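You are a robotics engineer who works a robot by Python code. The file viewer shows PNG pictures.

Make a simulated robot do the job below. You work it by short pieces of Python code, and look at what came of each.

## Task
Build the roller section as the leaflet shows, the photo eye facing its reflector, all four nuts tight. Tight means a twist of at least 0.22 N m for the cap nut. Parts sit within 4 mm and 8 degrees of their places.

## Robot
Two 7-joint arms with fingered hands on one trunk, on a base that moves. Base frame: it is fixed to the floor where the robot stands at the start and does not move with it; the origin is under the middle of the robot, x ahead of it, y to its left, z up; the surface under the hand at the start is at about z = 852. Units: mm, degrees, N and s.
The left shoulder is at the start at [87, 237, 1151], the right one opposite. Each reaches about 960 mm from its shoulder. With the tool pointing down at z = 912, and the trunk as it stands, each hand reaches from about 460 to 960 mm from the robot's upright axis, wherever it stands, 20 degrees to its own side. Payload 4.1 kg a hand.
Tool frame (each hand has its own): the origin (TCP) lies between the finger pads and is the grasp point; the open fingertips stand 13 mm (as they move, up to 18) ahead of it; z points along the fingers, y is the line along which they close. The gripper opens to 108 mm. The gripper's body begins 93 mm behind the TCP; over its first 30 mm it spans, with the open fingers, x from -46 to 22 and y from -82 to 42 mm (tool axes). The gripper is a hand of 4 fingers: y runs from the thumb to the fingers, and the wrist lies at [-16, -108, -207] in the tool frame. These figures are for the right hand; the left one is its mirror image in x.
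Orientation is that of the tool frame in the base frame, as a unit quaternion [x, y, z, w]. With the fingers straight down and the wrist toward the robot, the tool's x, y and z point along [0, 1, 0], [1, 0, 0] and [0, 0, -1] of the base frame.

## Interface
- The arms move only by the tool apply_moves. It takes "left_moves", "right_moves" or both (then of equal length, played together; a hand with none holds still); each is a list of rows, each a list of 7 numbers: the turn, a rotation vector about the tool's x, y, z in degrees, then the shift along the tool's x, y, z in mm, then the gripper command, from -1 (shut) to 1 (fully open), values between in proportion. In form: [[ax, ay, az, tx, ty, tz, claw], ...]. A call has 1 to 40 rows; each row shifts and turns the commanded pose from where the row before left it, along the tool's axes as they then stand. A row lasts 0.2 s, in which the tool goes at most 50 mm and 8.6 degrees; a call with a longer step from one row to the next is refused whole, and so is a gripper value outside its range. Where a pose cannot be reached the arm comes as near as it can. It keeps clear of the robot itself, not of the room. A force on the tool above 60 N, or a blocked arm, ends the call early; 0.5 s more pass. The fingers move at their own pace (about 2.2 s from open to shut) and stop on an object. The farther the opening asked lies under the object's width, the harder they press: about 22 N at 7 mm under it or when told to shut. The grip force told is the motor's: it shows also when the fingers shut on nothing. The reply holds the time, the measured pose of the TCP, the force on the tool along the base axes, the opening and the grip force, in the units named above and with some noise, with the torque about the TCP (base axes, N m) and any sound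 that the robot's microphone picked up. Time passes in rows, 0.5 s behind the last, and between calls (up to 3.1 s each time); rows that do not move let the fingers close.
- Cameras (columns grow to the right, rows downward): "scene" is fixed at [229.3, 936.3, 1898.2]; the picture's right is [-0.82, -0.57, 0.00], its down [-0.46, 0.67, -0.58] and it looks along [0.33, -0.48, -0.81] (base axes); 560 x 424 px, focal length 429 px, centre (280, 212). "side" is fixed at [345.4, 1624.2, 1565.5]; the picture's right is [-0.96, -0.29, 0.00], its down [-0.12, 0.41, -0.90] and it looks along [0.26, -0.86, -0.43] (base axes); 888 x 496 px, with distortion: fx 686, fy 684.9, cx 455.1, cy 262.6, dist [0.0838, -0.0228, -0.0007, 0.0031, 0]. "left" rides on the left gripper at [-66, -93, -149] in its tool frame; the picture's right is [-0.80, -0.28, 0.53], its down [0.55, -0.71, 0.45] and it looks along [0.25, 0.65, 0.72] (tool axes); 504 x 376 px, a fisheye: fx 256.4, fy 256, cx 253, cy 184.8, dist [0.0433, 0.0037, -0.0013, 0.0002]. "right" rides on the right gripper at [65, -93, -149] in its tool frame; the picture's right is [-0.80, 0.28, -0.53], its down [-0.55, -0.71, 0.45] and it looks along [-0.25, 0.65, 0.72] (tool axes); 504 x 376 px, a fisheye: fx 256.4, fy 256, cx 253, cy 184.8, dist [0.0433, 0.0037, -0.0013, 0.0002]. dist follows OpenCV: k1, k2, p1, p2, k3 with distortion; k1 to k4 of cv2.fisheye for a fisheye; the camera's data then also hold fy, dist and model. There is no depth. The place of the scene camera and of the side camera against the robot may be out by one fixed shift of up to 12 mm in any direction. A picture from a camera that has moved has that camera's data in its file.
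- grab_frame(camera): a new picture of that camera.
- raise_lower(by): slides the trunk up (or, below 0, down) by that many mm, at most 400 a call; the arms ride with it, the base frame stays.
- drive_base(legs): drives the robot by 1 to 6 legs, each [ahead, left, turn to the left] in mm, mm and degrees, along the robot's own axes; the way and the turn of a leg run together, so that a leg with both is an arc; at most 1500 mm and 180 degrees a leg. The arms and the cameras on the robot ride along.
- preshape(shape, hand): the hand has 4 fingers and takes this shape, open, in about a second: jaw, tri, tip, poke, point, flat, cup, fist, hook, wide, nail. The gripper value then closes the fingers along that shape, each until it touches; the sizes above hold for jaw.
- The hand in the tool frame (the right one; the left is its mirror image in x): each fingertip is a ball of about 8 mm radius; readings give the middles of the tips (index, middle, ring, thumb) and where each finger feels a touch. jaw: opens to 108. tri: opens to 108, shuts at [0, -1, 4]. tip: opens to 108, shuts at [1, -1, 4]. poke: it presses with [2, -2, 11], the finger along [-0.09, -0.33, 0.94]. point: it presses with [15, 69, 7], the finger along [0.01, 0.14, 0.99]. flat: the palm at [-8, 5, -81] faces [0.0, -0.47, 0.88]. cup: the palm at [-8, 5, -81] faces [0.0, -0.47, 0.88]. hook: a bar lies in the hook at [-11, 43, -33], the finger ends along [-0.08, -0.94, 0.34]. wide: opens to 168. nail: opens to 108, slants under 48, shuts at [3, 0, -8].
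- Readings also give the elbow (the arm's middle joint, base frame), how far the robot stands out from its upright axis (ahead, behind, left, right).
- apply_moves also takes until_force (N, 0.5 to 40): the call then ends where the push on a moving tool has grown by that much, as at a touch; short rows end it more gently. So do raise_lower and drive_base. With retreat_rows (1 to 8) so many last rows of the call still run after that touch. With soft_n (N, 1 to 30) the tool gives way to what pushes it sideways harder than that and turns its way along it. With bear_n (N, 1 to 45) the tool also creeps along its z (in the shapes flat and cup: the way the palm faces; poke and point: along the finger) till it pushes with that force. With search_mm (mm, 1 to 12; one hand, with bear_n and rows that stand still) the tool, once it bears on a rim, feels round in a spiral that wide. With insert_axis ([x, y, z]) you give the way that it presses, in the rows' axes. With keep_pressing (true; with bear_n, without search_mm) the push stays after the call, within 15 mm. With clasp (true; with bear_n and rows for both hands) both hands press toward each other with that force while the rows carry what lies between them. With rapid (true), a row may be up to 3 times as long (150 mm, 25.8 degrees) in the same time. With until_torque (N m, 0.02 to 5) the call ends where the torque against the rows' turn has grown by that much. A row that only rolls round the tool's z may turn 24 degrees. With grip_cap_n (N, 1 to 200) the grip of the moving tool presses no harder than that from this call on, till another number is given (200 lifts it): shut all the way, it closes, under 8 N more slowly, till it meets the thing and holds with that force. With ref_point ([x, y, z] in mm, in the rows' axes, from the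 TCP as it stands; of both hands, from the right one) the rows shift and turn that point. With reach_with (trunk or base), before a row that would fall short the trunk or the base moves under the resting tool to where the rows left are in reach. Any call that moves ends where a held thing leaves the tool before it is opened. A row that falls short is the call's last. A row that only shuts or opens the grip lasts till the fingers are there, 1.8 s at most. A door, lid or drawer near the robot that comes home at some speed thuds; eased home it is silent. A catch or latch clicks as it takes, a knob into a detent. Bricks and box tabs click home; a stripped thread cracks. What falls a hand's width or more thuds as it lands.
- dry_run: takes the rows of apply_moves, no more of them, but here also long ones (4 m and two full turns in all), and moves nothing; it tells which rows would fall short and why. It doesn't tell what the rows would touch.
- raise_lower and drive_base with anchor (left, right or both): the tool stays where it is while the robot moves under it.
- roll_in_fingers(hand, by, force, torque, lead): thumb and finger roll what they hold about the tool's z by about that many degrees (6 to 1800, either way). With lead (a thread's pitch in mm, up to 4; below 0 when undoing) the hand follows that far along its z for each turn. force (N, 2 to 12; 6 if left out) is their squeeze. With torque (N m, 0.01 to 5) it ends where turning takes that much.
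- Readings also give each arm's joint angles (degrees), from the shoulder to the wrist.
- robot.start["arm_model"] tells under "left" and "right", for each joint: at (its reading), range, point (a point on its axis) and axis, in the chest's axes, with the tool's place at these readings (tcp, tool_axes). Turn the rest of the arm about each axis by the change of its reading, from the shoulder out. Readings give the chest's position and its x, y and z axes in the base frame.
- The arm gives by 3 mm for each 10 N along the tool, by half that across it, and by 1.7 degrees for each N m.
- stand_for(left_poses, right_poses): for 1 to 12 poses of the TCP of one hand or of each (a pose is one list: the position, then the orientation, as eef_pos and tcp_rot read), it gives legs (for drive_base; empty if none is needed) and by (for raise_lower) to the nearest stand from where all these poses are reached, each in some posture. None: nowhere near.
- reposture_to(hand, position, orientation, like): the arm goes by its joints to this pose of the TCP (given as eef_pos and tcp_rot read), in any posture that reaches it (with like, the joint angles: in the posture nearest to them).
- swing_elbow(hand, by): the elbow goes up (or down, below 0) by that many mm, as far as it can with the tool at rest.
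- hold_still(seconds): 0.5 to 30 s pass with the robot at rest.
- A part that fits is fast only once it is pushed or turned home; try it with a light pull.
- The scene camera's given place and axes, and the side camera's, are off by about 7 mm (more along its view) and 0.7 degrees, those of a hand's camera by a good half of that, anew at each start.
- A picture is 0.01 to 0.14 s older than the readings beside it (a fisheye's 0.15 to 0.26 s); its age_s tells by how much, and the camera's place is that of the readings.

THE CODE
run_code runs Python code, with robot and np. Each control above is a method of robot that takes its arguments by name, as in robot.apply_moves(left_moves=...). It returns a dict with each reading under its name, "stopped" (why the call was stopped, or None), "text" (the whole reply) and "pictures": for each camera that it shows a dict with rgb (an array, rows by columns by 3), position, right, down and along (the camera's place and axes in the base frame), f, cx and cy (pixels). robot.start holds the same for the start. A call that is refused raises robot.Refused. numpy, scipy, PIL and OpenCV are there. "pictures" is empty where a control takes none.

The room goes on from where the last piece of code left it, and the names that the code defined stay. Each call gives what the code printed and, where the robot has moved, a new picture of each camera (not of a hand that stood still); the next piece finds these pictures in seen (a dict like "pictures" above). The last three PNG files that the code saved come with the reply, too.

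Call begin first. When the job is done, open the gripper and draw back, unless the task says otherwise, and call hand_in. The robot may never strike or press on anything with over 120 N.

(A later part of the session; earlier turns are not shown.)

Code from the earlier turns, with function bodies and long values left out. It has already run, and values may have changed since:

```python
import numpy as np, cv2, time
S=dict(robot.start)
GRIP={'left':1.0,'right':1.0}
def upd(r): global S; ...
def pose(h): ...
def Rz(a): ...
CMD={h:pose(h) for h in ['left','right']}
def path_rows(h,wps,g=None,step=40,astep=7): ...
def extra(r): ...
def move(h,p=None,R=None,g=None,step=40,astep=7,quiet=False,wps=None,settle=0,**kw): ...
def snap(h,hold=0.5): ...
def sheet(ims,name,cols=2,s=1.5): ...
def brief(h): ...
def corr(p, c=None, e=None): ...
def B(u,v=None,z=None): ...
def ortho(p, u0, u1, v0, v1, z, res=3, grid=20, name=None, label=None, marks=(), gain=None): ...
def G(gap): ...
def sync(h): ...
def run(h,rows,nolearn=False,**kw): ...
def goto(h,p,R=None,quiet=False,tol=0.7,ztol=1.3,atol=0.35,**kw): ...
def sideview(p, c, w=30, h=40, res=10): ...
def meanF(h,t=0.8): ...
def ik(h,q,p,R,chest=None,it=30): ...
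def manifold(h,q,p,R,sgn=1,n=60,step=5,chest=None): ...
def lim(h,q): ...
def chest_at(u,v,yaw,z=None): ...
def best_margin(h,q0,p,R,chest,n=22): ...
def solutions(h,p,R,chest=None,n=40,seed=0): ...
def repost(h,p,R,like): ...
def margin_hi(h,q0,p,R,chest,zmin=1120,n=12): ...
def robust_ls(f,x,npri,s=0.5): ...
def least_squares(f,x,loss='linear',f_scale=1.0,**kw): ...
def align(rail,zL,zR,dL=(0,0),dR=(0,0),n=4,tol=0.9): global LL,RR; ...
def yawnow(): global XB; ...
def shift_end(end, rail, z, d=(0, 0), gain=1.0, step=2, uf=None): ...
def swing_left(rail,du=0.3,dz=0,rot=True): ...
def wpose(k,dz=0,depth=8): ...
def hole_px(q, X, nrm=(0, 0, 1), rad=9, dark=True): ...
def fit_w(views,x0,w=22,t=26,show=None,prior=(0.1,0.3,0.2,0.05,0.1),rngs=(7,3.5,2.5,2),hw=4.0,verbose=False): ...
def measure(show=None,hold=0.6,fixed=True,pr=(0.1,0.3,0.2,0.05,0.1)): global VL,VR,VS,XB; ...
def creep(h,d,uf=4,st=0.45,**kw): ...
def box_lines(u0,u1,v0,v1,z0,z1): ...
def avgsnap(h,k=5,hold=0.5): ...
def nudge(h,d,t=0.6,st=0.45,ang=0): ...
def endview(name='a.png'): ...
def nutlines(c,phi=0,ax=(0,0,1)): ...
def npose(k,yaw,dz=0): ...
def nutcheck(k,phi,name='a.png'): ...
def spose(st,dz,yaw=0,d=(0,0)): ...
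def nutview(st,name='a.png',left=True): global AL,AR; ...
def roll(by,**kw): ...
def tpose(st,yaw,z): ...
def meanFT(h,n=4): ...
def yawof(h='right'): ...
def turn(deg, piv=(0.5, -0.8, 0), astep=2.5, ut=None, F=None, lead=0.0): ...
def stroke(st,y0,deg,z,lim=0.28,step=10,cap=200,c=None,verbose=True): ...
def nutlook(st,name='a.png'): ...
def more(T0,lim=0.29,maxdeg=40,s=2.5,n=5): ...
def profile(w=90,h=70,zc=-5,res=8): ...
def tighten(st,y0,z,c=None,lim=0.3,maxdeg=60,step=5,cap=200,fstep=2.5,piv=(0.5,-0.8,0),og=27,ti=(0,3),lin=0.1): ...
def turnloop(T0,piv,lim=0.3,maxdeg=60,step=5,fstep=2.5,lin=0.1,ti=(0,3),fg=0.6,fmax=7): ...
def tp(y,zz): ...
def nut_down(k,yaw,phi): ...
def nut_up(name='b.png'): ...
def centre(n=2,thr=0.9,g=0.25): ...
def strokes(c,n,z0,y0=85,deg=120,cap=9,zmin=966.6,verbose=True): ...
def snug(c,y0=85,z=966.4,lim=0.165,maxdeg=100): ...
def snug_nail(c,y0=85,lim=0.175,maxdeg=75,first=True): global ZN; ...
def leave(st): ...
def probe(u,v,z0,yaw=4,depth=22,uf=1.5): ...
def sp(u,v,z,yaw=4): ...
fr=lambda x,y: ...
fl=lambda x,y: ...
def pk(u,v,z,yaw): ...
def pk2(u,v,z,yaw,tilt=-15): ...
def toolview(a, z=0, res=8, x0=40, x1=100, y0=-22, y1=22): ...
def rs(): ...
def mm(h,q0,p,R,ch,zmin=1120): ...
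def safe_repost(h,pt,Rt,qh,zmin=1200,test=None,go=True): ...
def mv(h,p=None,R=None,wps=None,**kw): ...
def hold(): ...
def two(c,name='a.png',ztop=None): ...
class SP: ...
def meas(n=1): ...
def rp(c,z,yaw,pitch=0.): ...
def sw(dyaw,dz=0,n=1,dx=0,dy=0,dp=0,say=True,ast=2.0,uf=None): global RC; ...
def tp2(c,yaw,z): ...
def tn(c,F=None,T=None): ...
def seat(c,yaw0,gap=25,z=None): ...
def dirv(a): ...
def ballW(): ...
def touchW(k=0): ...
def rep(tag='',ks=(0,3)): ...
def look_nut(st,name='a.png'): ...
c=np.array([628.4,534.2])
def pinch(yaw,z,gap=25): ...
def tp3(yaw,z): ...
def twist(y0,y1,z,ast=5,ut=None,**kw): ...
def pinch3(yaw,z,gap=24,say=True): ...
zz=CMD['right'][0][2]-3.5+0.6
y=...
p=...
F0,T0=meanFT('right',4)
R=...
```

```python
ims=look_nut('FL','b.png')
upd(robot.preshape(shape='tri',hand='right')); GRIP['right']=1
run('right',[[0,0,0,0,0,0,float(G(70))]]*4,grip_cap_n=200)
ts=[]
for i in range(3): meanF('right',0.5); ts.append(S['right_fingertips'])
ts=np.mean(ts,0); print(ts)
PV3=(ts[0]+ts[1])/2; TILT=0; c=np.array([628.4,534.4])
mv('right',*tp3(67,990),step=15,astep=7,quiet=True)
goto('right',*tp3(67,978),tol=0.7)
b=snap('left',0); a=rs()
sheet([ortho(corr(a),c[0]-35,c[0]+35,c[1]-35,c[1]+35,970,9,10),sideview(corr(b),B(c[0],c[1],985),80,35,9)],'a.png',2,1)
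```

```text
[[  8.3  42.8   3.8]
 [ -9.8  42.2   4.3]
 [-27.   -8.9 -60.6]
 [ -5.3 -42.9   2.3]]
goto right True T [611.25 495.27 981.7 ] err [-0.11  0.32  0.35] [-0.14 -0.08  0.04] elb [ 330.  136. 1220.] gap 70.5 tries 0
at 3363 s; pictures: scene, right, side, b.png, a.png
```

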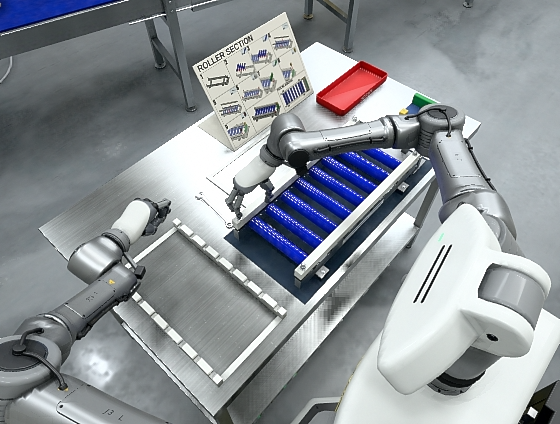

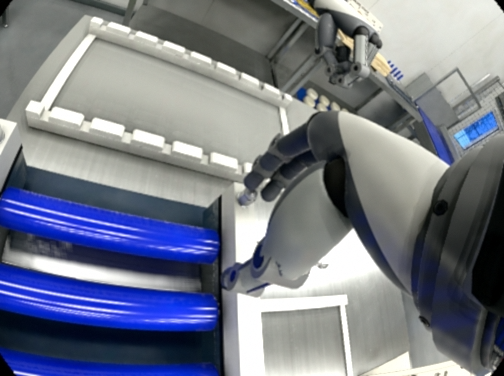

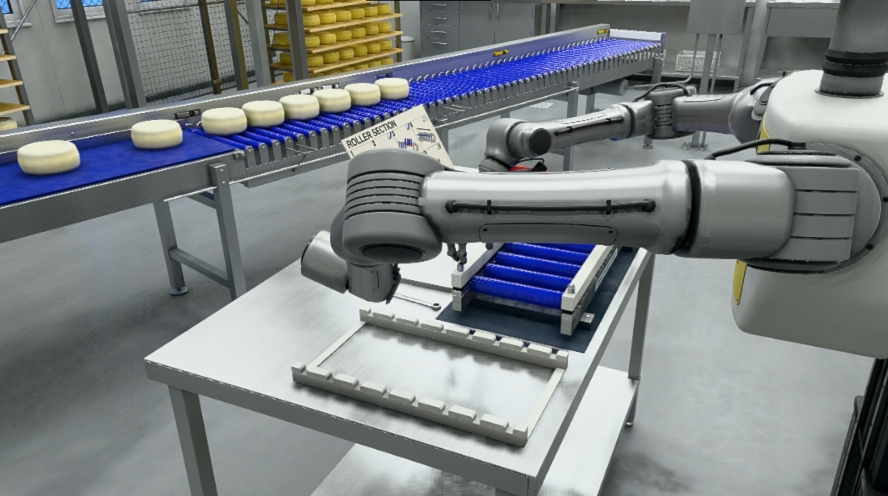

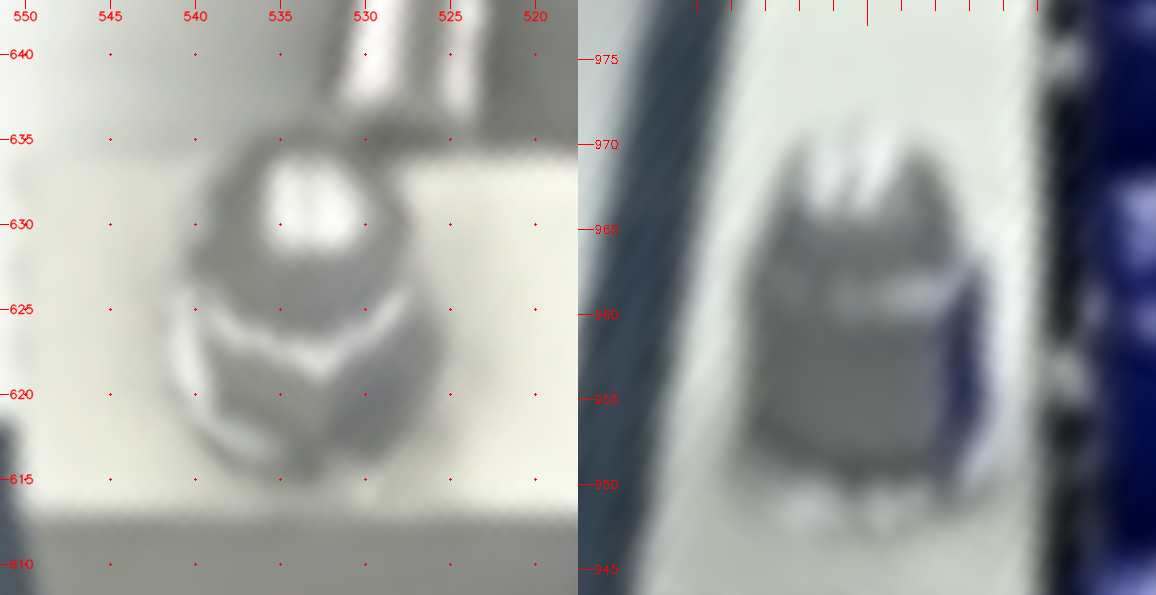

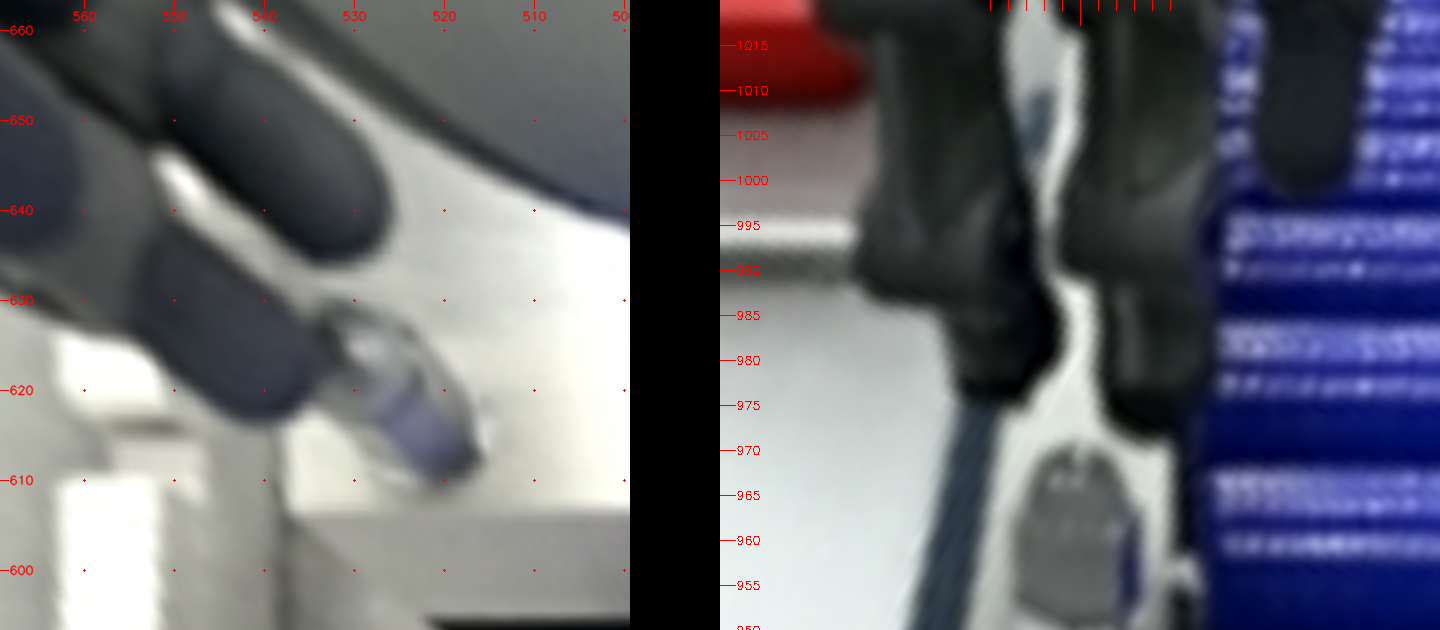

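```python
def rep2(tag=''):
    F,T=meanFT('right',1); p,R=pose('right')
    print(tag,round(yawof(),1),'nut in tool',(R.inv().apply(B(*c,0)-p)-PV3)[:2].round(1),'z',round((p+R.apply(PV3))[2],1),'Tn',round(tn(c,F,T),3),'Ft',R.inv().apply(F).round(1),'touch',[S['right_touch'][k] for k in (0,1)],'tips',[S['right_fingertips'][k] for k in (0,1)])
    return F,T
for i in range(14):
    p,R=CMD['right']; r=run('right',path_rows('right',[(p-[0,0,1.7],R)],step=1),nolearn=True)
    F,T=rep2(i); p,R=pose('right')
    if np.linalg.norm(F)>30 or np.linalg.norm(F[:2])>7 or (p+R.apply(PV3))[2]<962.3 or r['stopped']: break
b=snap('left',0); a=rs()
sheet([ortho(corr(a),c[0]-35,c[0]+35,c[1]-35,c[1]+35,963,9,10),sideview(corr(b),B(c[0],c[1],980),80,35,9)],'a.png',2,1)
```

```text
0 67.0 nut in tool [-2.2 -0.4] z 975.2 Tn -0.011 Ft [0.3 0.2 0.2] touch [[3.8, 42.5, 9.5], None] tips [[8.3, 42.8, 3.8], [-9.8, 42.2, 4.3]]
1 66.7 nut in tool [-2.5 -2.5] z 974.7 Tn -0.036 Ft [-1.  -0.2 -0.9] touch [[5.6, 42.7, 8.8], [-4.5, 43.3, 12.3]] tips [[8.3, 42.8, 3.8], [-9.8, 42.2, 4.3]]
2 66.7 nut in tool [-1.2 -5.2] z 974.4 Tn -0.001 Ft [-2.1 -1.1 -3.5] touch [[5.3, 43.9, 10.6], [-5.1, 43.2, 10.0]] tips [[10.4, 42.8, 3.9], [-9.8, 42.2, 4.3]]
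3 66.8 nut in tool [-0.5 -9.2] z 974.4 Tn 0.014 Ft [-1.9 -0.9 -5.7] touch [[5.2, 43.9, 10.3], [-4.1, 44.1, 9.2]] tips [[10.7, 42.8, 4.9], [-9.7, 43.2, 3.7]]
4 66.7 nut in tool [ -0.8 -13.6] z 973.0 Tn 0.02 Ft [-2.3 -1.9 -8.9] touch [[4.9, 44.2, 8.6], [-4.3, 42.9, 8.4]] tips [[9.9, 42.6, 5.5], [-9.9, 42.3, 4.0]]
5 66.6 nut in tool [  4.1 -19. ] z 973.0 Tn -0.004 Ft [ -2.1  -2.  -11.2] touch [[4.8, 44.4, 9.6], [-3.7, 42.8, 8.2]] tips [[9.9, 42.6, 5.5], [-9.9, 42.4, 3.7]]
6 66.7 nut in tool [  5.  -23.6] z 972.9 Tn -0.028 Ft [ -2.   -2.2 -14.3] touch [[4.9, 44.0, 9.1], [-4.5, 42.1, 9.0]] tips [[10.8, 42.4, 4.2], [-9.9, 42.4, 3.7]]
7 66.7 nut in tool [  8.5 -23.3] z 973.8 Tn -0.015 Ft [ -1.7  -3.5 -17.3] touch [[4.9, 43.9, 8.8], [-4.4, 42.9, 10.4]] tips [[8.5, 42.8, 4.3], [-9.9, 42.4, 3.7]]
8 66.7 nut in tool [  8.3 -31.4] z 974.0 Tn -0.033 Ft [ -1.5  -4.8 -21.7] touch [[4.8, 42.5, 8.7], [-4.3, 42.2, 9.9]] tips [[9.5, 43.2, 5.5], [-9.9, 42.4, 3.7]]
9 66.7 nut in tool [  9.5 -33.7] z 973.9 Tn -0.051 Ft [ -1.1  -4.8 -23.4] touch [[5.0, 43.0, 9.2], [-5.9, 42.4, 11.3]] tips [[8.6, 42.5, 4.6], [-9.9, 42.4, 3.7]]
10 66.6 nut in tool [ 10.7 -38.2] z 973.1 Tn -0.069 Ft [ -0.6  -5.6 -27.5] touch [[4.8, 42.2, 9.2], [-4.9, 42.2, 9.7]] tips [[8.6, 42.5, 4.6], [-10.8, 41.8, 2.6]]
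11 66.7 nut in tool [ 11.6 -42.7] z 973.6 Tn -0.046 Ft [ -0.7  -6.2 -30.1] touch [[5.5, 43.3, 8.8], [-5.2, 40.9, 11.0]] tips [[8.9, 42.1, 5.0], [-8.4, 42.2, 3.4]]
at 3378 s; pictures: scene, right, side, a.png
```

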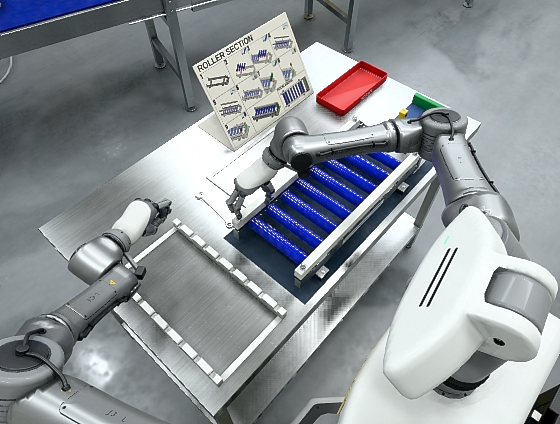

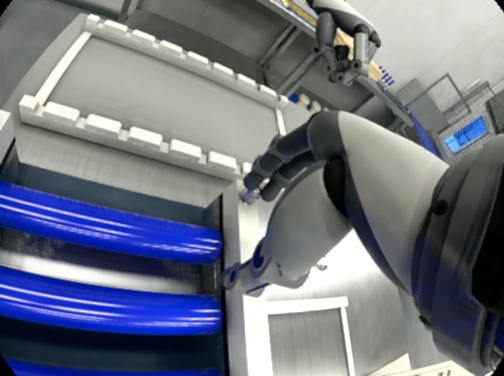

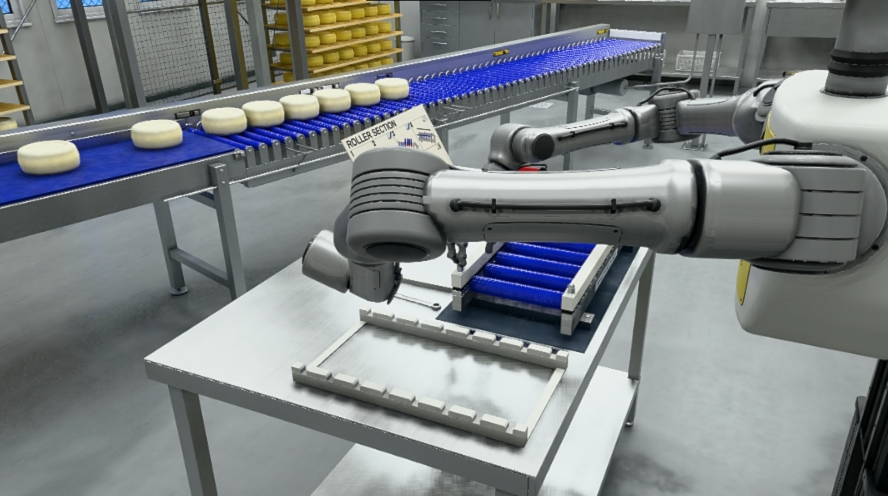

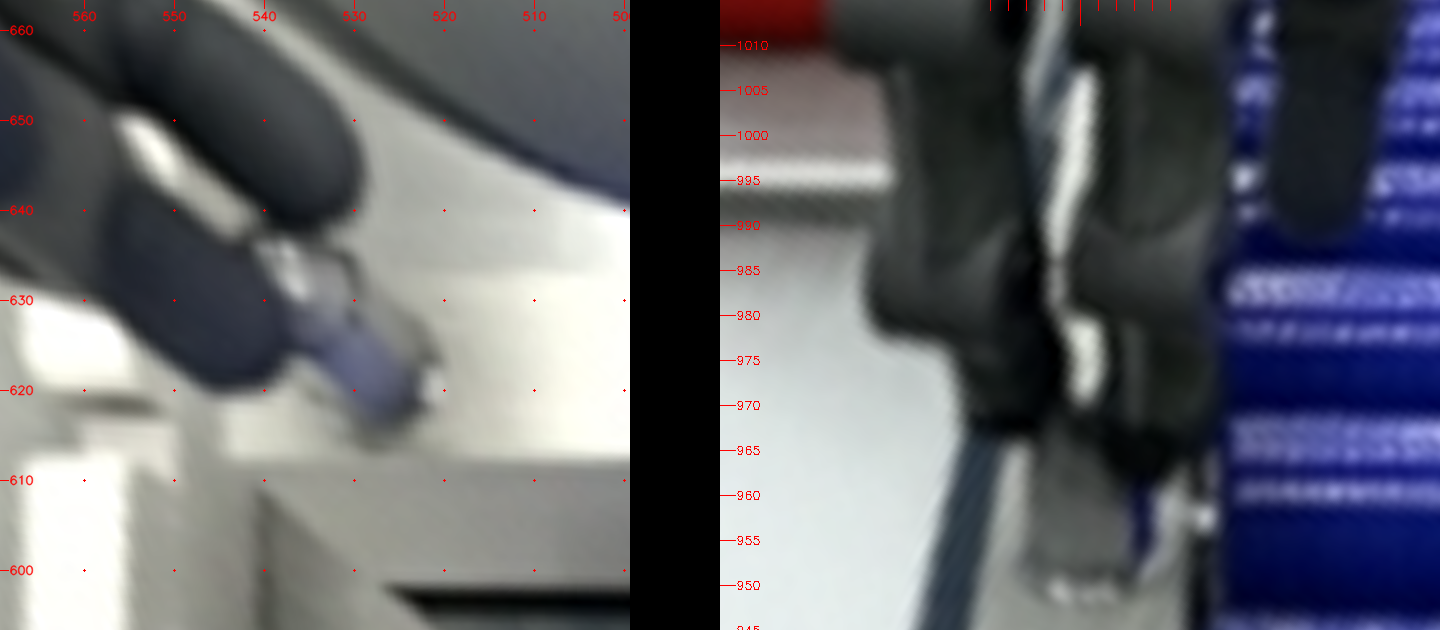

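```python
p,R=CMD['right']; move('right',p+[0,0,45],R,step=5,quiet=True)
upd(robot.preshape(shape='tip',hand='right')); GRIP['right']=1
PV3=np.array([0.8,-1.0,3.3]); TILT=0; c=np.array([628.4,534.5])
run('right',[[0,0,0,0,0,0,float(G(17))]]*3,grip_cap_n=200)
def land(yaw):
    mv('right',*tp3(yaw,985),step=15,astep=7,quiet=True)
    r=mv('right',*tp3(yaw,970),step=4,quiet=True,until_force=3)
    goto('right',*tp3(yaw,965.5),tol=0.7,quiet=True)
    r=creep('right',[0,0,-6],uf=2.5,st=0.6); nudge('right',(0,0,0.8),t=0.5)
def rep3(tag='',n=1):
    F,T=meanFT('right',n); p,R=pose('right'); t=S['right_fingertips']
    nt=(R.inv().apply(B(*c,962)-p)-PV3)[:2]
    print(tag,round(yawof(),1),'z',p[2],'nut',nt.round(1),'Tn',round(tn(c,F,T),3),'Ft',R.inv().apply(F).round(1),'gap',S['right_finger_gap'],S['right_grip_force'],'touch',S['right_touch'][0],S['right_touch'][3],'tips',t[0],t[3])
    return F,T
land(97)
run('right',[[0,0,0,0,0,0,-1.]],grip_cap_n=200); F,T=rep3('shut')
for i in range(9):
    p,R=CMD['right']; run('right',path_rows('right',[(p+np.r_[np.clip(F[:2]*0.3,-1.2,1.2),-3],R)],step=1.5),nolearn=True)
    F,T=rep3(i)
    if F[2]>34 or np.linalg.norm(F[:2])>10: break
```

```text
creep [628.74 535.37 966.2 ] stopped in row 6 (right hand): the force on the tool changed by as much as was asked; the commanded pose now lies on the row's line, as far along as the tool got [0.6, -0.8, 1.0]
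 nudge (0, 0, 0.8) [629.8  535.71 967.  ] F [ 0.04  0.11 -0.19] [0.02, -0.02, 0.02]
shut 96.9 z 966.6 nut [0.6 0.4] Tn 0.029 Ft [-0.7 -0.1 -0.1] gap 7.2 22.2 touch [1.4, 5.6, 4.4] [1.0, -7.3, 2.8] tips [1.5, 9.5, 4.5] [-0.3, -10.9, 3.0]
0 96.9 z 965.8 nut [ 0.9 -0.3] Tn 0.017 Ft [-1.5 -0.8 -3.8] gap 7.3 21.7 touch [0.9, 5.9, 3.8] [0.9, -7.4, 3.5] tips [1.5, 9.5, 4.5] [-0.3, -10.9, 3.0]
1 96.9 z 965.3 nut [ 1.2 -0.6] Tn 0.032 Ft [  2.1  -0.4 -10.7] gap 7.3 21.8 touch [0.4, 7.0, 5.1] [1.5, -7.4, 2.5] tips [1.5, 9.5, 4.5] [-0.3, -10.9, 3.0]
2 97.0 z 965.3 nut [ 1.2 -0.6] Tn -0.008 Ft [  1.7  -0.3 -16.4] gap 7.4 22.1 touch [2.2, 7.0, 6.2] [0.5, -7.3, 4.0] tips [1.5, 9.5, 4.5] [-0.3, -10.9, 3.0]
3 97.0 z 966.6 nut [ 0.1 -0.8] Tn 0.01 Ft [ -0.1   0.4 -19.9] gap 8.0 21.9 touch [2.5, 6.5, 5.5] [0.9, -9.3, 3.2] tips [1.5, 9.5, 4.5] [-0.3, -10.9, 3.0]
4 96.7 z 966.5 nut [ 0.1 -0.9] Tn 0.019 Ft [ -0.   -0.7 -26.6] gap 8.4 22.1 touch [1.4, 8.2, 8.0] [1.4, -8.8, 5.9] tips [1.5, 9.5, 4.5] [-0.3, -13.4, 2.5]
5 96.7 z 966.5 nut [ 0.1 -1.1] Tn -0.029 Ft [  1.   -1.5 -32.2] gap 8.5 22.1 touch [1.7, 8.4, 7.6] [2.8, -9.8, 6.2] tips [1.5, 9.5, 4.5] [-0.3, -13.4, 2.5]
6 96.8 z 966.5 nut [ 0.1 -1.1] Tn -0.011 Ft [ -0.4  -1.  -38.3] gap 8.5 22.2 touch [2.1, 8.2, 7.0] [2.4, -11.5, 7.7] tips [1.5, 9.5, 4.5] [-0.3, -13.4, 2.5]
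at 3405 s; pictures: scene, right, side
```

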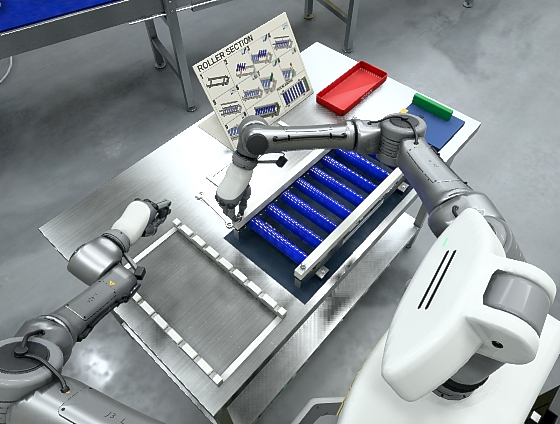

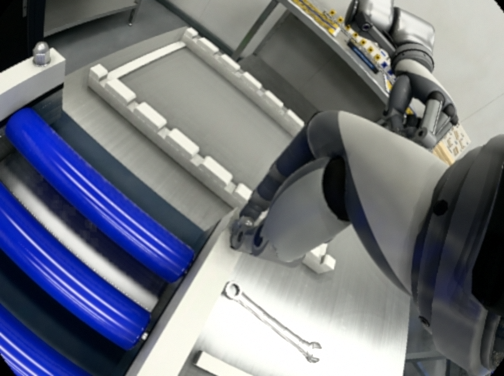

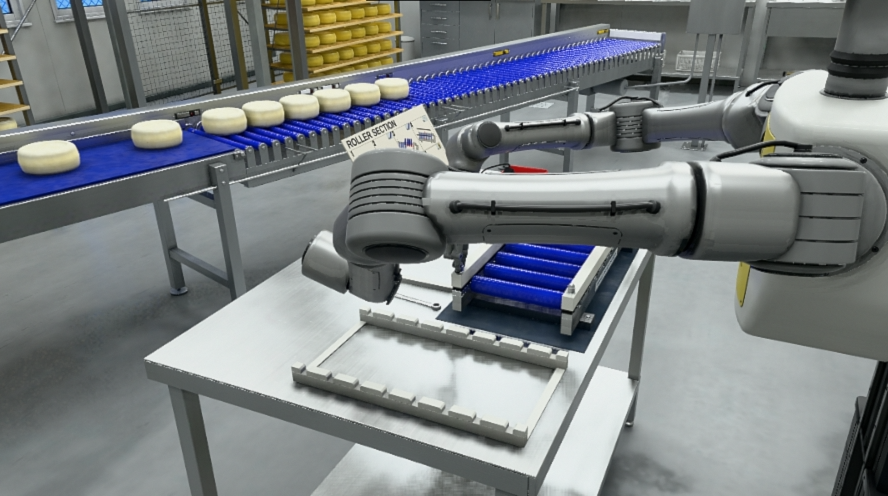

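```python
def turn_about(deg,d=np.zeros(3),astep=3,**kw):
    # rotate the commanded pose about the vertical through the commanded pinch centre
    p,R=CMD['right']; cc=p+R.apply(PV3); n=max(1,int(np.ceil(abs(deg)/astep))); wps=[]
    for i in range(1,n+1):
        Ri=Rz(-deg*i/n)*R; wps.append((cc+d*i/n-Ri.apply(PV3),Ri))
    return run('right',path_rows('right',wps,astep=8),nolearn=True,**kw)
for i in range(16):
    r=turn_about(3); t1=tn(c); F,T=rep3(f'{t1:.2f}')
    if np.linalg.norm(F[:2])>12 or r['stopped'] or F[2]>50: break
```

```text
0.17 94.0 z 966.4 nut [ 0.3 -1.4] Tn 0.227 Ft [ -0.9  -1.6 -37.5] gap 8.6 21.8 touch [1.1, 7.2, 5.7] [1.7, -11.4, 7.8] tips [1.5, 8.4, 2.9] [-0.3, -13.4, 2.5]
0.26 91.3 z 964.3 nut [ 1.5 -1. ] Tn 0.255 Ft [ -0.8  -2.3 -37.6] gap 8.7 22.5 touch [2.0, 7.7, 6.3] [2.0, -11.4, 7.9] tips [1.5, 8.4, 2.9] [-0.3, -13.4, 2.5]
0.29 88.4 z 964.4 nut [ 1.5 -1. ] Tn 0.307 Ft [ -0.4  -1.6 -37.9] gap 8.7 22.3 touch [1.6, 7.2, 5.4] [2.4, -11.5, 8.4] tips [2.1, 8.2, 2.8] [-0.3, -13.4, 2.5]
0.26 85.5 z 964.4 nut [ 1.7 -1.1] Tn 0.256 Ft [ -1.3  -1.3 -37.9] gap 8.6 21.8 touch [2.0, 5.8, 4.7] [2.8, -13.1, 8.5] tips [2.1, 8.2, 2.8] [-0.3, -13.4, 2.5]
0.13 82.1 z 965.3 nut [ 2.  -1.8] Tn 0.126 Ft [ -2.8  -3.1 -37.3] gap 8.5 21.9 touch [3.8, 7.1, 5.2] [2.4, -12.7, 7.7] tips [0.7, 10.0, 3.3] [-0.3, -13.4, 2.5]
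-0.08 78.6 z 965.3 nut [ 5.3 -0.1] Tn -0.094 Ft [ -5.8  -3.  -37.3] gap 8.7 22.4 touch [3.8, 8.0, 5.8] [3.5, -11.2, 7.8] tips [0.7, 10.0, 3.3] [-0.1, -11.8, 3.2]
-0.00 75.8 z 965.9 nut [ 4.6 -0.5] Tn -0.025 Ft [ -8.7  -2.6 -37. ] gap 9.2 22.1 touch [4.2, 7.1, 6.5] [3.0, -12.0, 8.0] tips [0.7, 10.0, 3.3] [1.0, -12.4, 2.4]
0.06 72.9 z 965.1 nut [ 5.5 -0.7] Tn 0.028 Ft [-10.5  -2.7 -36.7] gap 9.3 21.9 touch [4.5, 6.8, 6.1] [3.1, -11.8, 7.8] tips [0.8, 7.8, 3.0] [1.5, -11.1, 1.9]
0.02 69.9 z 964.7 nut [ 6.3 -1.2] Tn 0.059 Ft [-11.1  -2.4 -35.1] gap 9.3 21.8 touch [4.0, 6.0, 5.8] [4.6, -11.2, 8.1] tips [0.8, 7.8, 3.0] [1.5, -11.1, 1.9]
0.09 66.7 z 965.6 nut [ 6.5 -0.8] Tn 0.08 Ft [-13.5  -2.3 -36.1] gap 9.3 22.0 touch [3.5, 6.4, 6.2] [4.2, -9.5, 8.2] tips [1.0, 7.6, 3.1] [0.7, -9.4, 2.5]
at 3417 s; pictures: scene, right, side
```

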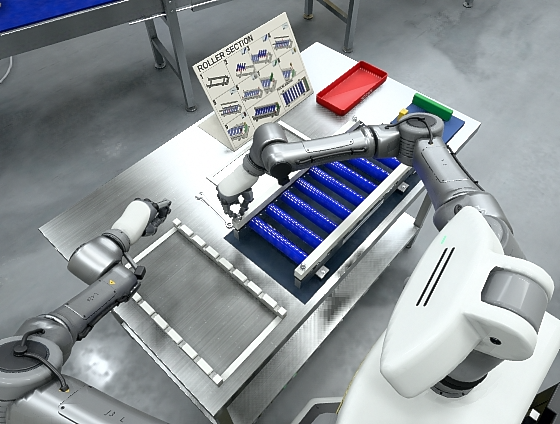

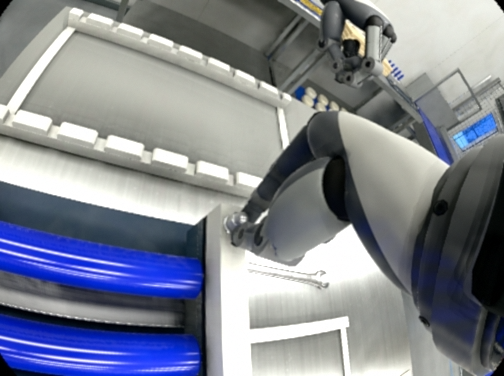

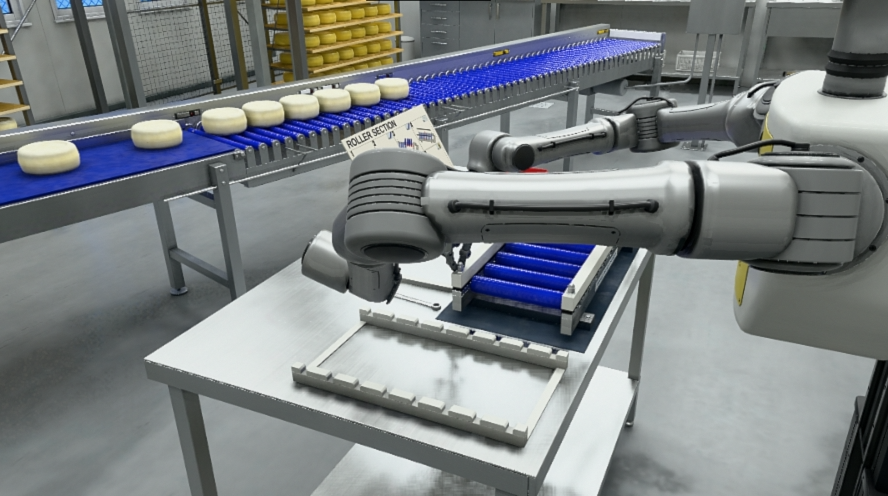

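```python
import time
print(pose('right') if callable(pose) else pose)
print(CMD, GRIP)
```

```text
(array([701.5, 443.3, 965.6]), Rotation.from_matrix(array([[-0.86,  0.51,  0.01],
                            [ 0.51,  0.86, -0.01],
                            [-0.01, -0.  , -1.  ]])))
{'left': (array([ 818.15,  588.75, 1015.1 ]), Rotation.from_matrix(array([[ 0.98,  0.17,  0.12],
                            [ 0.21, -0.8 , -0.56],
                            [ 0.  ,  0.57, -0.82]]))), 'right': (array([694.3 , 444.65, 946.  ]), Rotation.from_matrix(array([[-0.86,  0.51,  0.  ],
                            [ 0.51,  0.86,  0.  ],
                            [ 0.  ,  0.  , -1.  ]])))} {'left': 1.0, 'right': -1.0}
at 3417 s; pictures: none, as the robot has not moved
```

```python
sync('right')
p,R=CMD['right']
r=run('right',[[0,0,0,0,0,-3,float(G(26))]]+[[0,0,0,0,0,0,float(G(26))]]*2)
print(brief('right'),extra(r))
ims=look_nut('FL','a.png')
print(brief('right'))
```

```text
right t=3418.3 pos=[700.2 442.7 963.9] eul=[-0.58 -0.04 59.04] F=[7.0, -4.5, 27.8] T=[-0.1, 0.12, 0.08] gap=25.6 gf=0.1 elb=[ 364.  161. 1194.] stop=None 
right t=3420.6 pos=[695.4 444.9 972.7] eul=[ 0.    0.   59.15] F=[0.2, 0.5, -0.7] T=[0.0, -0.01, 0.02] gap=23.4 gf=0.0 elb=[ 362.  157. 1200.] stop=stopped in row 3 (right hand): the held thing left the tool; the commanded pose is now the measured one stopped in row 3 (right hand): the held thing left the tool; the commanded pose is now the measured one
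right t=3423.0 pos=[715.9 417.3 991.3] eul=[-0.09 -0.07 12.5 ] F=[0.0, -0.8, 0.5] T=[-0.04, 0.04, -0.01] gap=23.9 gf=0.0 elb=[ 347.  163. 1163.] stop=None
at 3423 s; pictures: scene, right, side, a.png
```

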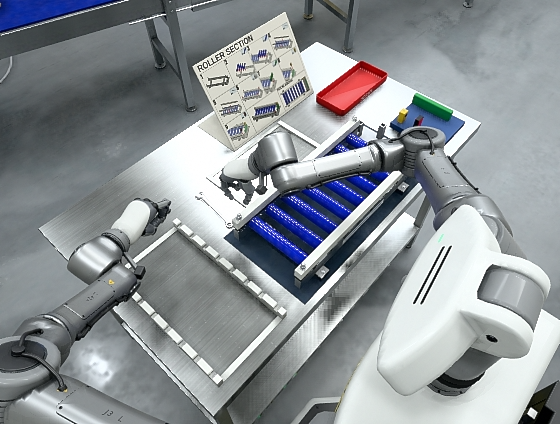

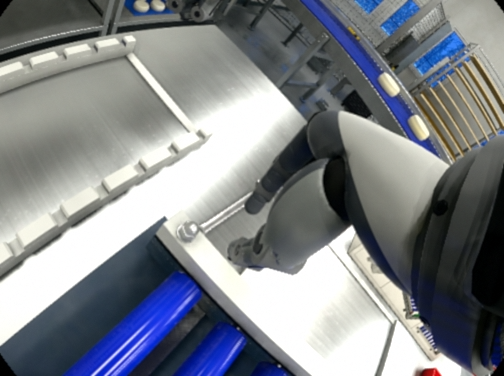

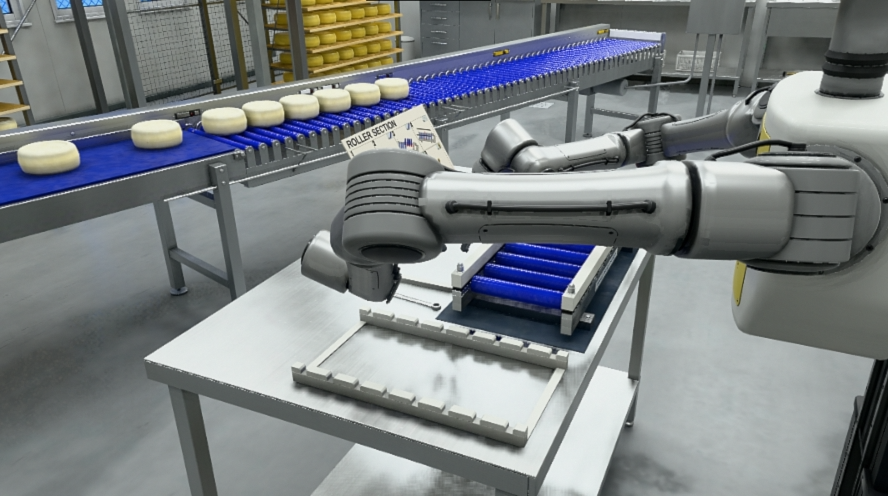

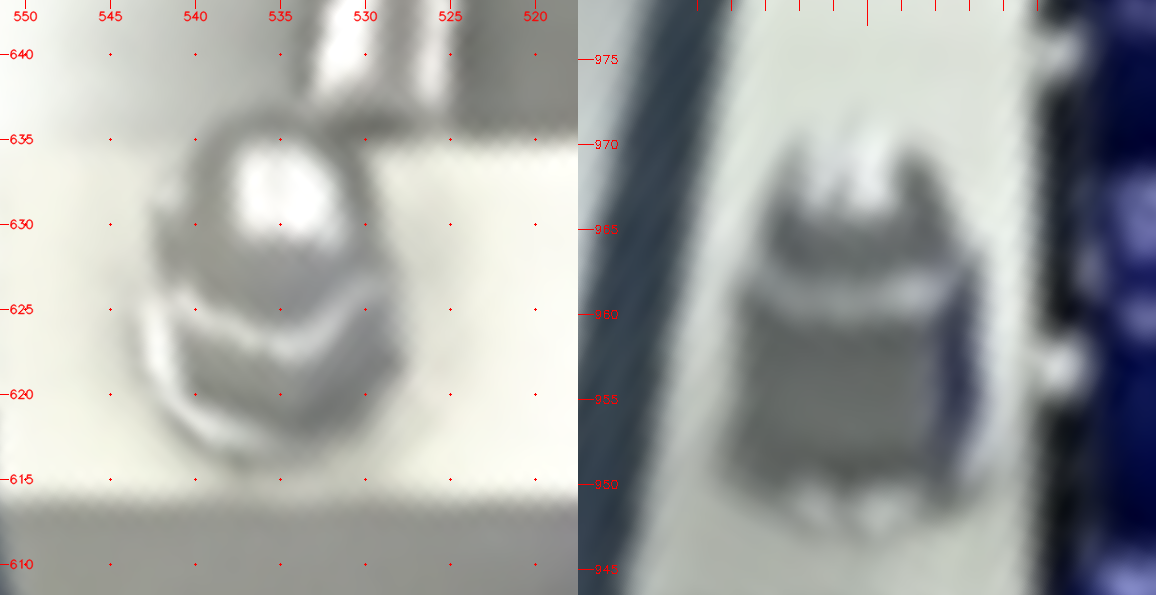

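```python
import os
c=np.array([628.4,534.5])
mv('right',*tp3(60,990),step=15,astep=7,quiet=True)
pinch3(97.5,963.9)
rep3('start',3)
for k in range(3):
    r=run('right',[[0,0,22,0,0,0,-1.],[0,0,0,0,0,0,-1.],[0,0,-22,0,0,0,-1.],[0,0,0,0,0,0,-1.]],nolearn=True)
    print(extra(r),S['time'])
    rep3('after',2)
    if S['right_finger_gap']<6 or np.linalg.norm(S['right_wrist_force'])>10: break
```

```text
shut 97.5 z 966.8 Tn -0.011 Ft [-0.3  2.2 -0.2] 4.9 21.9 touch [[1.4, 5.9, 4.6], [0.8, -6.4, 2.9]] tips [[2.8, 10.2, 4.8], [0.1, -13.2, 3.3]]
start 97.5 z 966.8 nut [-1.1 -1. ] Tn 0.015 Ft [-0.7  2.7 -0.1] gap 4.4 22.1 touch [1.3, 6.0, 4.8] [0.6, -7.0, 2.9] tips [0.9, 10.1, 4.8] [0.1, -13.2, 3.3]
 3433.2
after 97.1 z 967.1 nut [-0.9 -0.5] Tn -0.07 Ft [-0.2  1.5 -0.6] gap 4.6 22.0 touch [1.9, 6.2, 5.2] [0.4, -6.5, 3.3] tips [0.9, 10.1, 4.8] [0.1, -13.2, 3.3]
at 3434 s; pictures: scene, right, side
```

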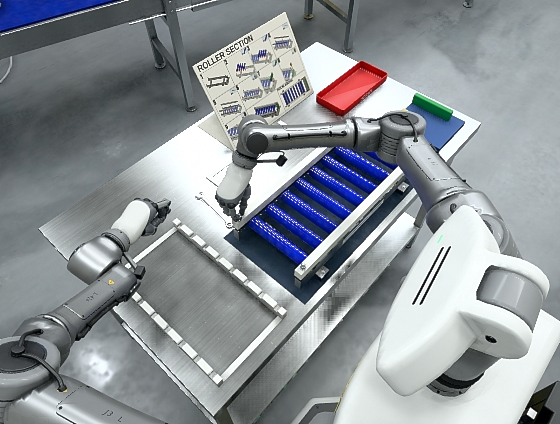

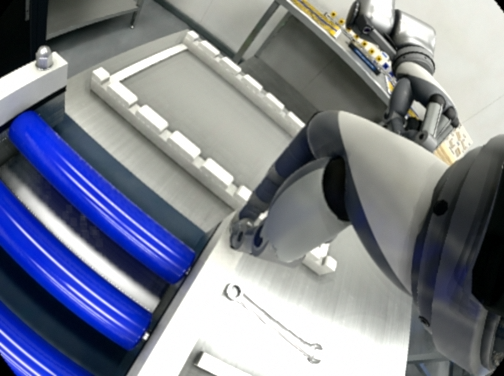

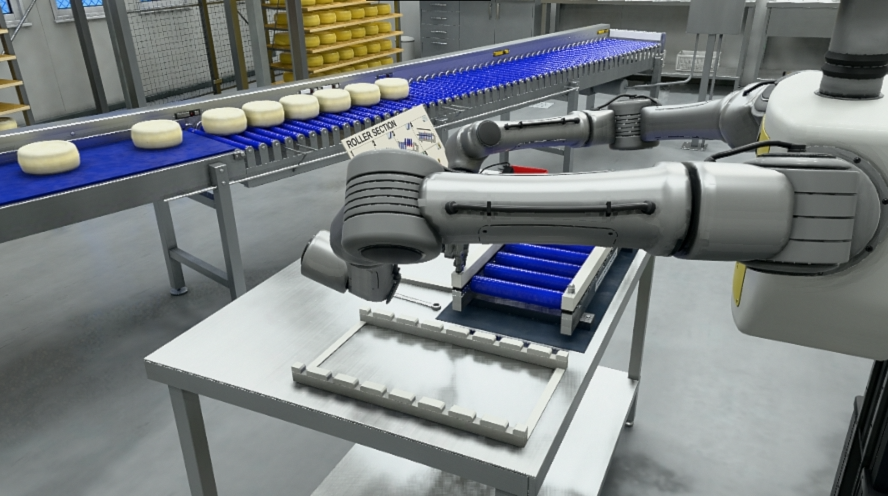

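```python
rep3('now',4)
for k in range(4):
    r=run('right',[[0,0,22,0,0,0,-1.],[0,0,0,0,0,0,-1.],[0,0,-22,0,0,0,-1.],[0,0,0,0,0,0,-1.]],nolearn=True)
    print(extra(r),S['time'])
    rep3('after',4)
    if S['right_finger_gap']<2 or np.linalg.norm(S['right_wrist_force'])>10: break
```

```text
now 97.1 z 967.1 nut [-0.9 -0.5] Tn -0.051 Ft [-0.4  2.  -0.8] gap 4.6 22.2 touch [0.2, 5.7, 5.0] [1.1, -7.5, 3.2] tips [0.9, 10.1, 4.8] [0.1, -13.2, 3.3]
 3437.6
after 97.2 z 967.2 nut [-0.8 -0.6] Tn -0.063 Ft [-0.3  2.1 -0.7] gap 4.4 22.1 touch [0.7, 5.9, 5.4] [0.0, -7.2, 2.6] tips [0.9, 10.1, 4.8] [0.1, -13.2, 3.3]
 3440.9
after 97.2 z 967.3 nut [-0.9 -0.6] Tn -0.063 Ft [-0.1  1.4 -0.5] gap 4.4 22.2 touch [0.8, 5.1, 4.4] [-0.1, -7.2, 2.7] tips [0.9, 10.1, 4.8] [0.1, -13.2, 3.3]
 3445.0
after 97.2 z 967.3 nut [-0.6 -0.4] Tn -0.053 Ft [ 1.3  2.6 -0.1] gap 4.3 22.0 touch [1.3, 6.3, 4.4] [0.6, -6.8, 3.2] tips [0.9, 10.1, 4.8] [0.1, -13.2, 3.3]
 3448.3
after 97.2 z 966.9 nut [-0.6  0.7] Tn -0.066 Ft [ 1.6  3.  -1.1] gap 4.3 22.0 touch [0.7, 5.8, 4.3] [-0.2, -7.0, 2.9] tips [0.9, 10.1, 4.8] [-0.3, -11.7, 2.6]
at 3450 s; pictures: scene, side
```

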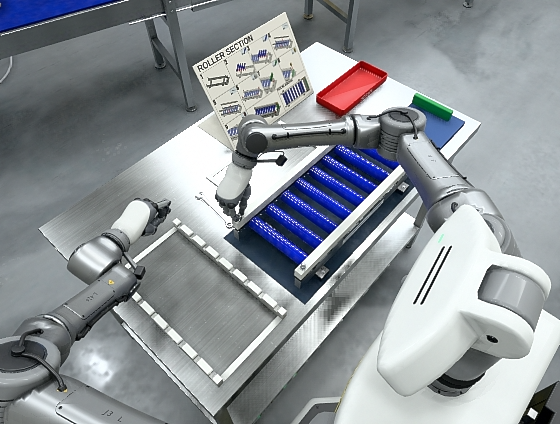

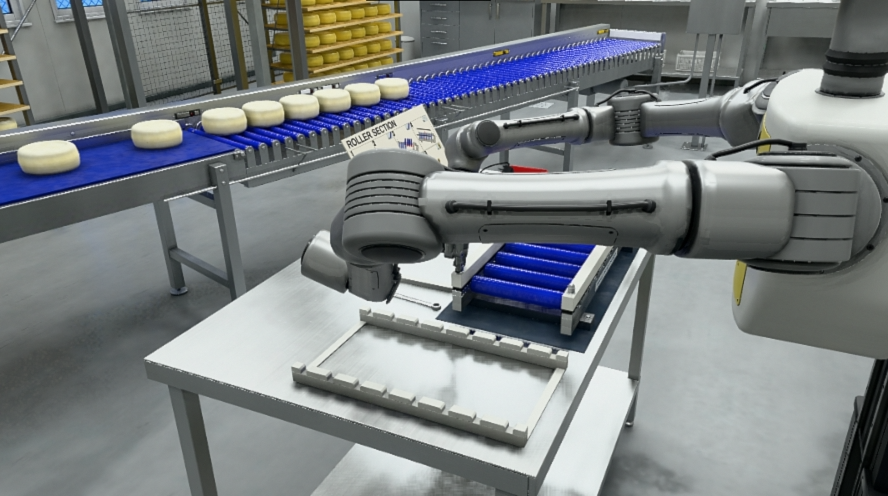

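```python
def yshift(d,n=2):
    m=max(1,int(np.ceil(abs(d)/1.0)))
    r=run('right',[[0,0,0,0,d/m,0,-1.]]*m,nolearn=True); 
    return rep3(f'dy {d}',n)
tot=0
for k in range(5):
    F,T=yshift(2.5); tot+=2.5
    if np.linalg.norm(F)>24: break
print(tot)
```

```text
dy 2.5 97.2 z 967.2 nut [ 0.4 -0.7] Tn -0.059 Ft [ 1.2 -1.  -0.4] gap 4.1 21.9 touch [1.1, 5.6, 4.5] [0.2, -7.7, 2.8] tips [1.4, 8.8, 4.6] [0.3, -12.8, 2.7]
dy 2.5 97.2 z 966.6 nut [ 0.3 -2.7] Tn -0.097 Ft [ 0.7 -4.5 -0.5] gap 5.0 21.9 touch [1.9, 4.7, 4.1] [0.5, -9.3, 3.1] tips [1.9, 7.2, 3.4] [0.3, -15.4, 2.6]
dy 2.5 97.2 z 966.8 nut [-0.9 -4.1] Tn -0.065 Ft [ 0.8 -6.6 -0.9] gap 4.8 21.5 touch [1.2, 2.2, 3.7] [-0.1, -10.5, 3.2] tips [1.1, 7.0, 4.7] [0.3, -15.4, 2.6]
dy 2.5 97.1 z 967.1 nut [ 0.5 -4. ] Tn -0.069 Ft [ 1.6 -9.4 -1.3] gap 4.4 22.2 touch [2.6, 2.0, 4.5] [-0.5, -11.4, 3.2] tips [2.6, 5.5, 4.2] [-0.2, -17.1, 2.8]
dy 2.5 97.1 z 968.4 nut [-0.4 -5. ] Tn -0.074 Ft [  2.7 -13.3  -1.6] gap 4.4 22.2 touch [1.9, 1.1, 5.0] [0.5, -12.3, 2.9] tips [2.6, 5.5, 4.2] [-0.2, -17.1, 2.8]
12.5
at 3461 s; pictures: scene, right, side
```

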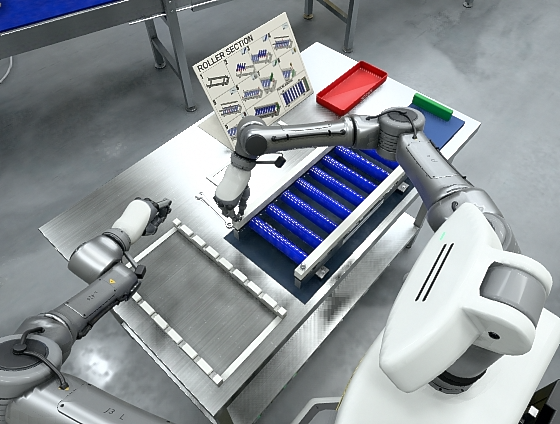

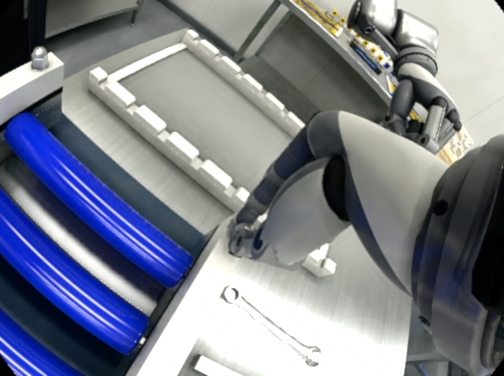

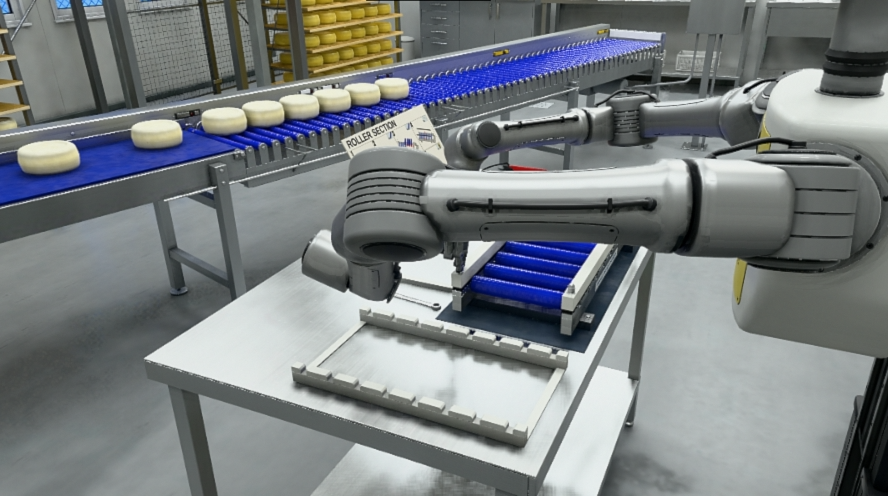

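```python
F,T=yshift(2.5); F,T=yshift(2.5)
def turnp(deg,piv,d=np.zeros(3),astep=3,**kw):
    p,R=CMD['right']; piv=np.array(piv,float); cc=p+R.apply(piv); n=max(1,int(np.ceil(abs(deg)/astep))); wps=[]
    for i in range(1,n+1):
        Ri=Rz(-deg*i/n)*R; wps.append((cc+d*i/n-Ri.apply(piv),Ri))
    return run('right',path_rows('right',wps,astep=8),nolearn=True,**kw)
for k in range(4):
    turnp(3,[0.8,-8,0]); F,T=rep3(f'phi {3*k+3}',4)
    if abs(pose('right')[1].inv().apply(F)[0])>9 or S['right_finger_gap']<2: break
```

```text
dy 2.5 97.2 z 967.3 nut [-0.1 -6.2] Tn -0.106 Ft [  2.8 -16.9  -2. ] gap 3.8 22.1 touch [2.3, -0.2, 4.1] [-0.9, -12.5, 4.8] tips [2.1, 4.4, 3.9] [-1.2, -17.6, 4.1]
dy 2.5 97.0 z 966.6 nut [  0.7 -10.1] Tn -0.096 Ft [  2.4 -14.8  -1.3] gap 3.8 22.2 touch [2.6, -3.2, 2.5] [-0.6, -15.8, 3.9] tips [3.0, 0.8, 2.1] [-0.9, -20.9, 4.4]
phi 3 93.9 z 966.6 nut [ 0.6 -9.8] Tn -0.038 Ft [  1.3 -14.6  -1.7] gap 3.9 21.7 touch [2.4, -3.0, 2.9] [-1.1, -16.2, 3.5] tips [1.9, 2.3, 3.2] [-0.9, -20.9, 4.4]
phi 6 91.2 z 966.5 nut [-0.2 -8.9] Tn -0.004 Ft [ -0.1 -15.5  -0.8] gap 4.1 22.4 touch [1.9, -3.1, 2.9] [-0.7, -16.8, 4.3] tips [1.7, 2.1, 3.4] [-0.9, -20.9, 4.4]
phi 9 88.4 z 966.9 nut [-0.5 -8.9] Tn 0.053 Ft [ -1.1 -15.7  -0.1] gap 3.8 21.9 touch [1.7, -2.7, 3.4] [0.1, -16.3, 3.3] tips [1.7, 2.1, 3.4] [-1.1, -19.8, 3.5]
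phi 12 85.6 z 966.8 nut [-0.5 -8.7] Tn 0.094 Ft [ -2.6 -16.1  -0.3] gap 3.6 22.0 touch [0.7, -3.0, 2.9] [-0.4, -16.4, 3.4] tips [1.7, 2.1, 3.4] [-0.8, -20.5, 4.5]
at 3476 s; pictures: scene, right, side
```

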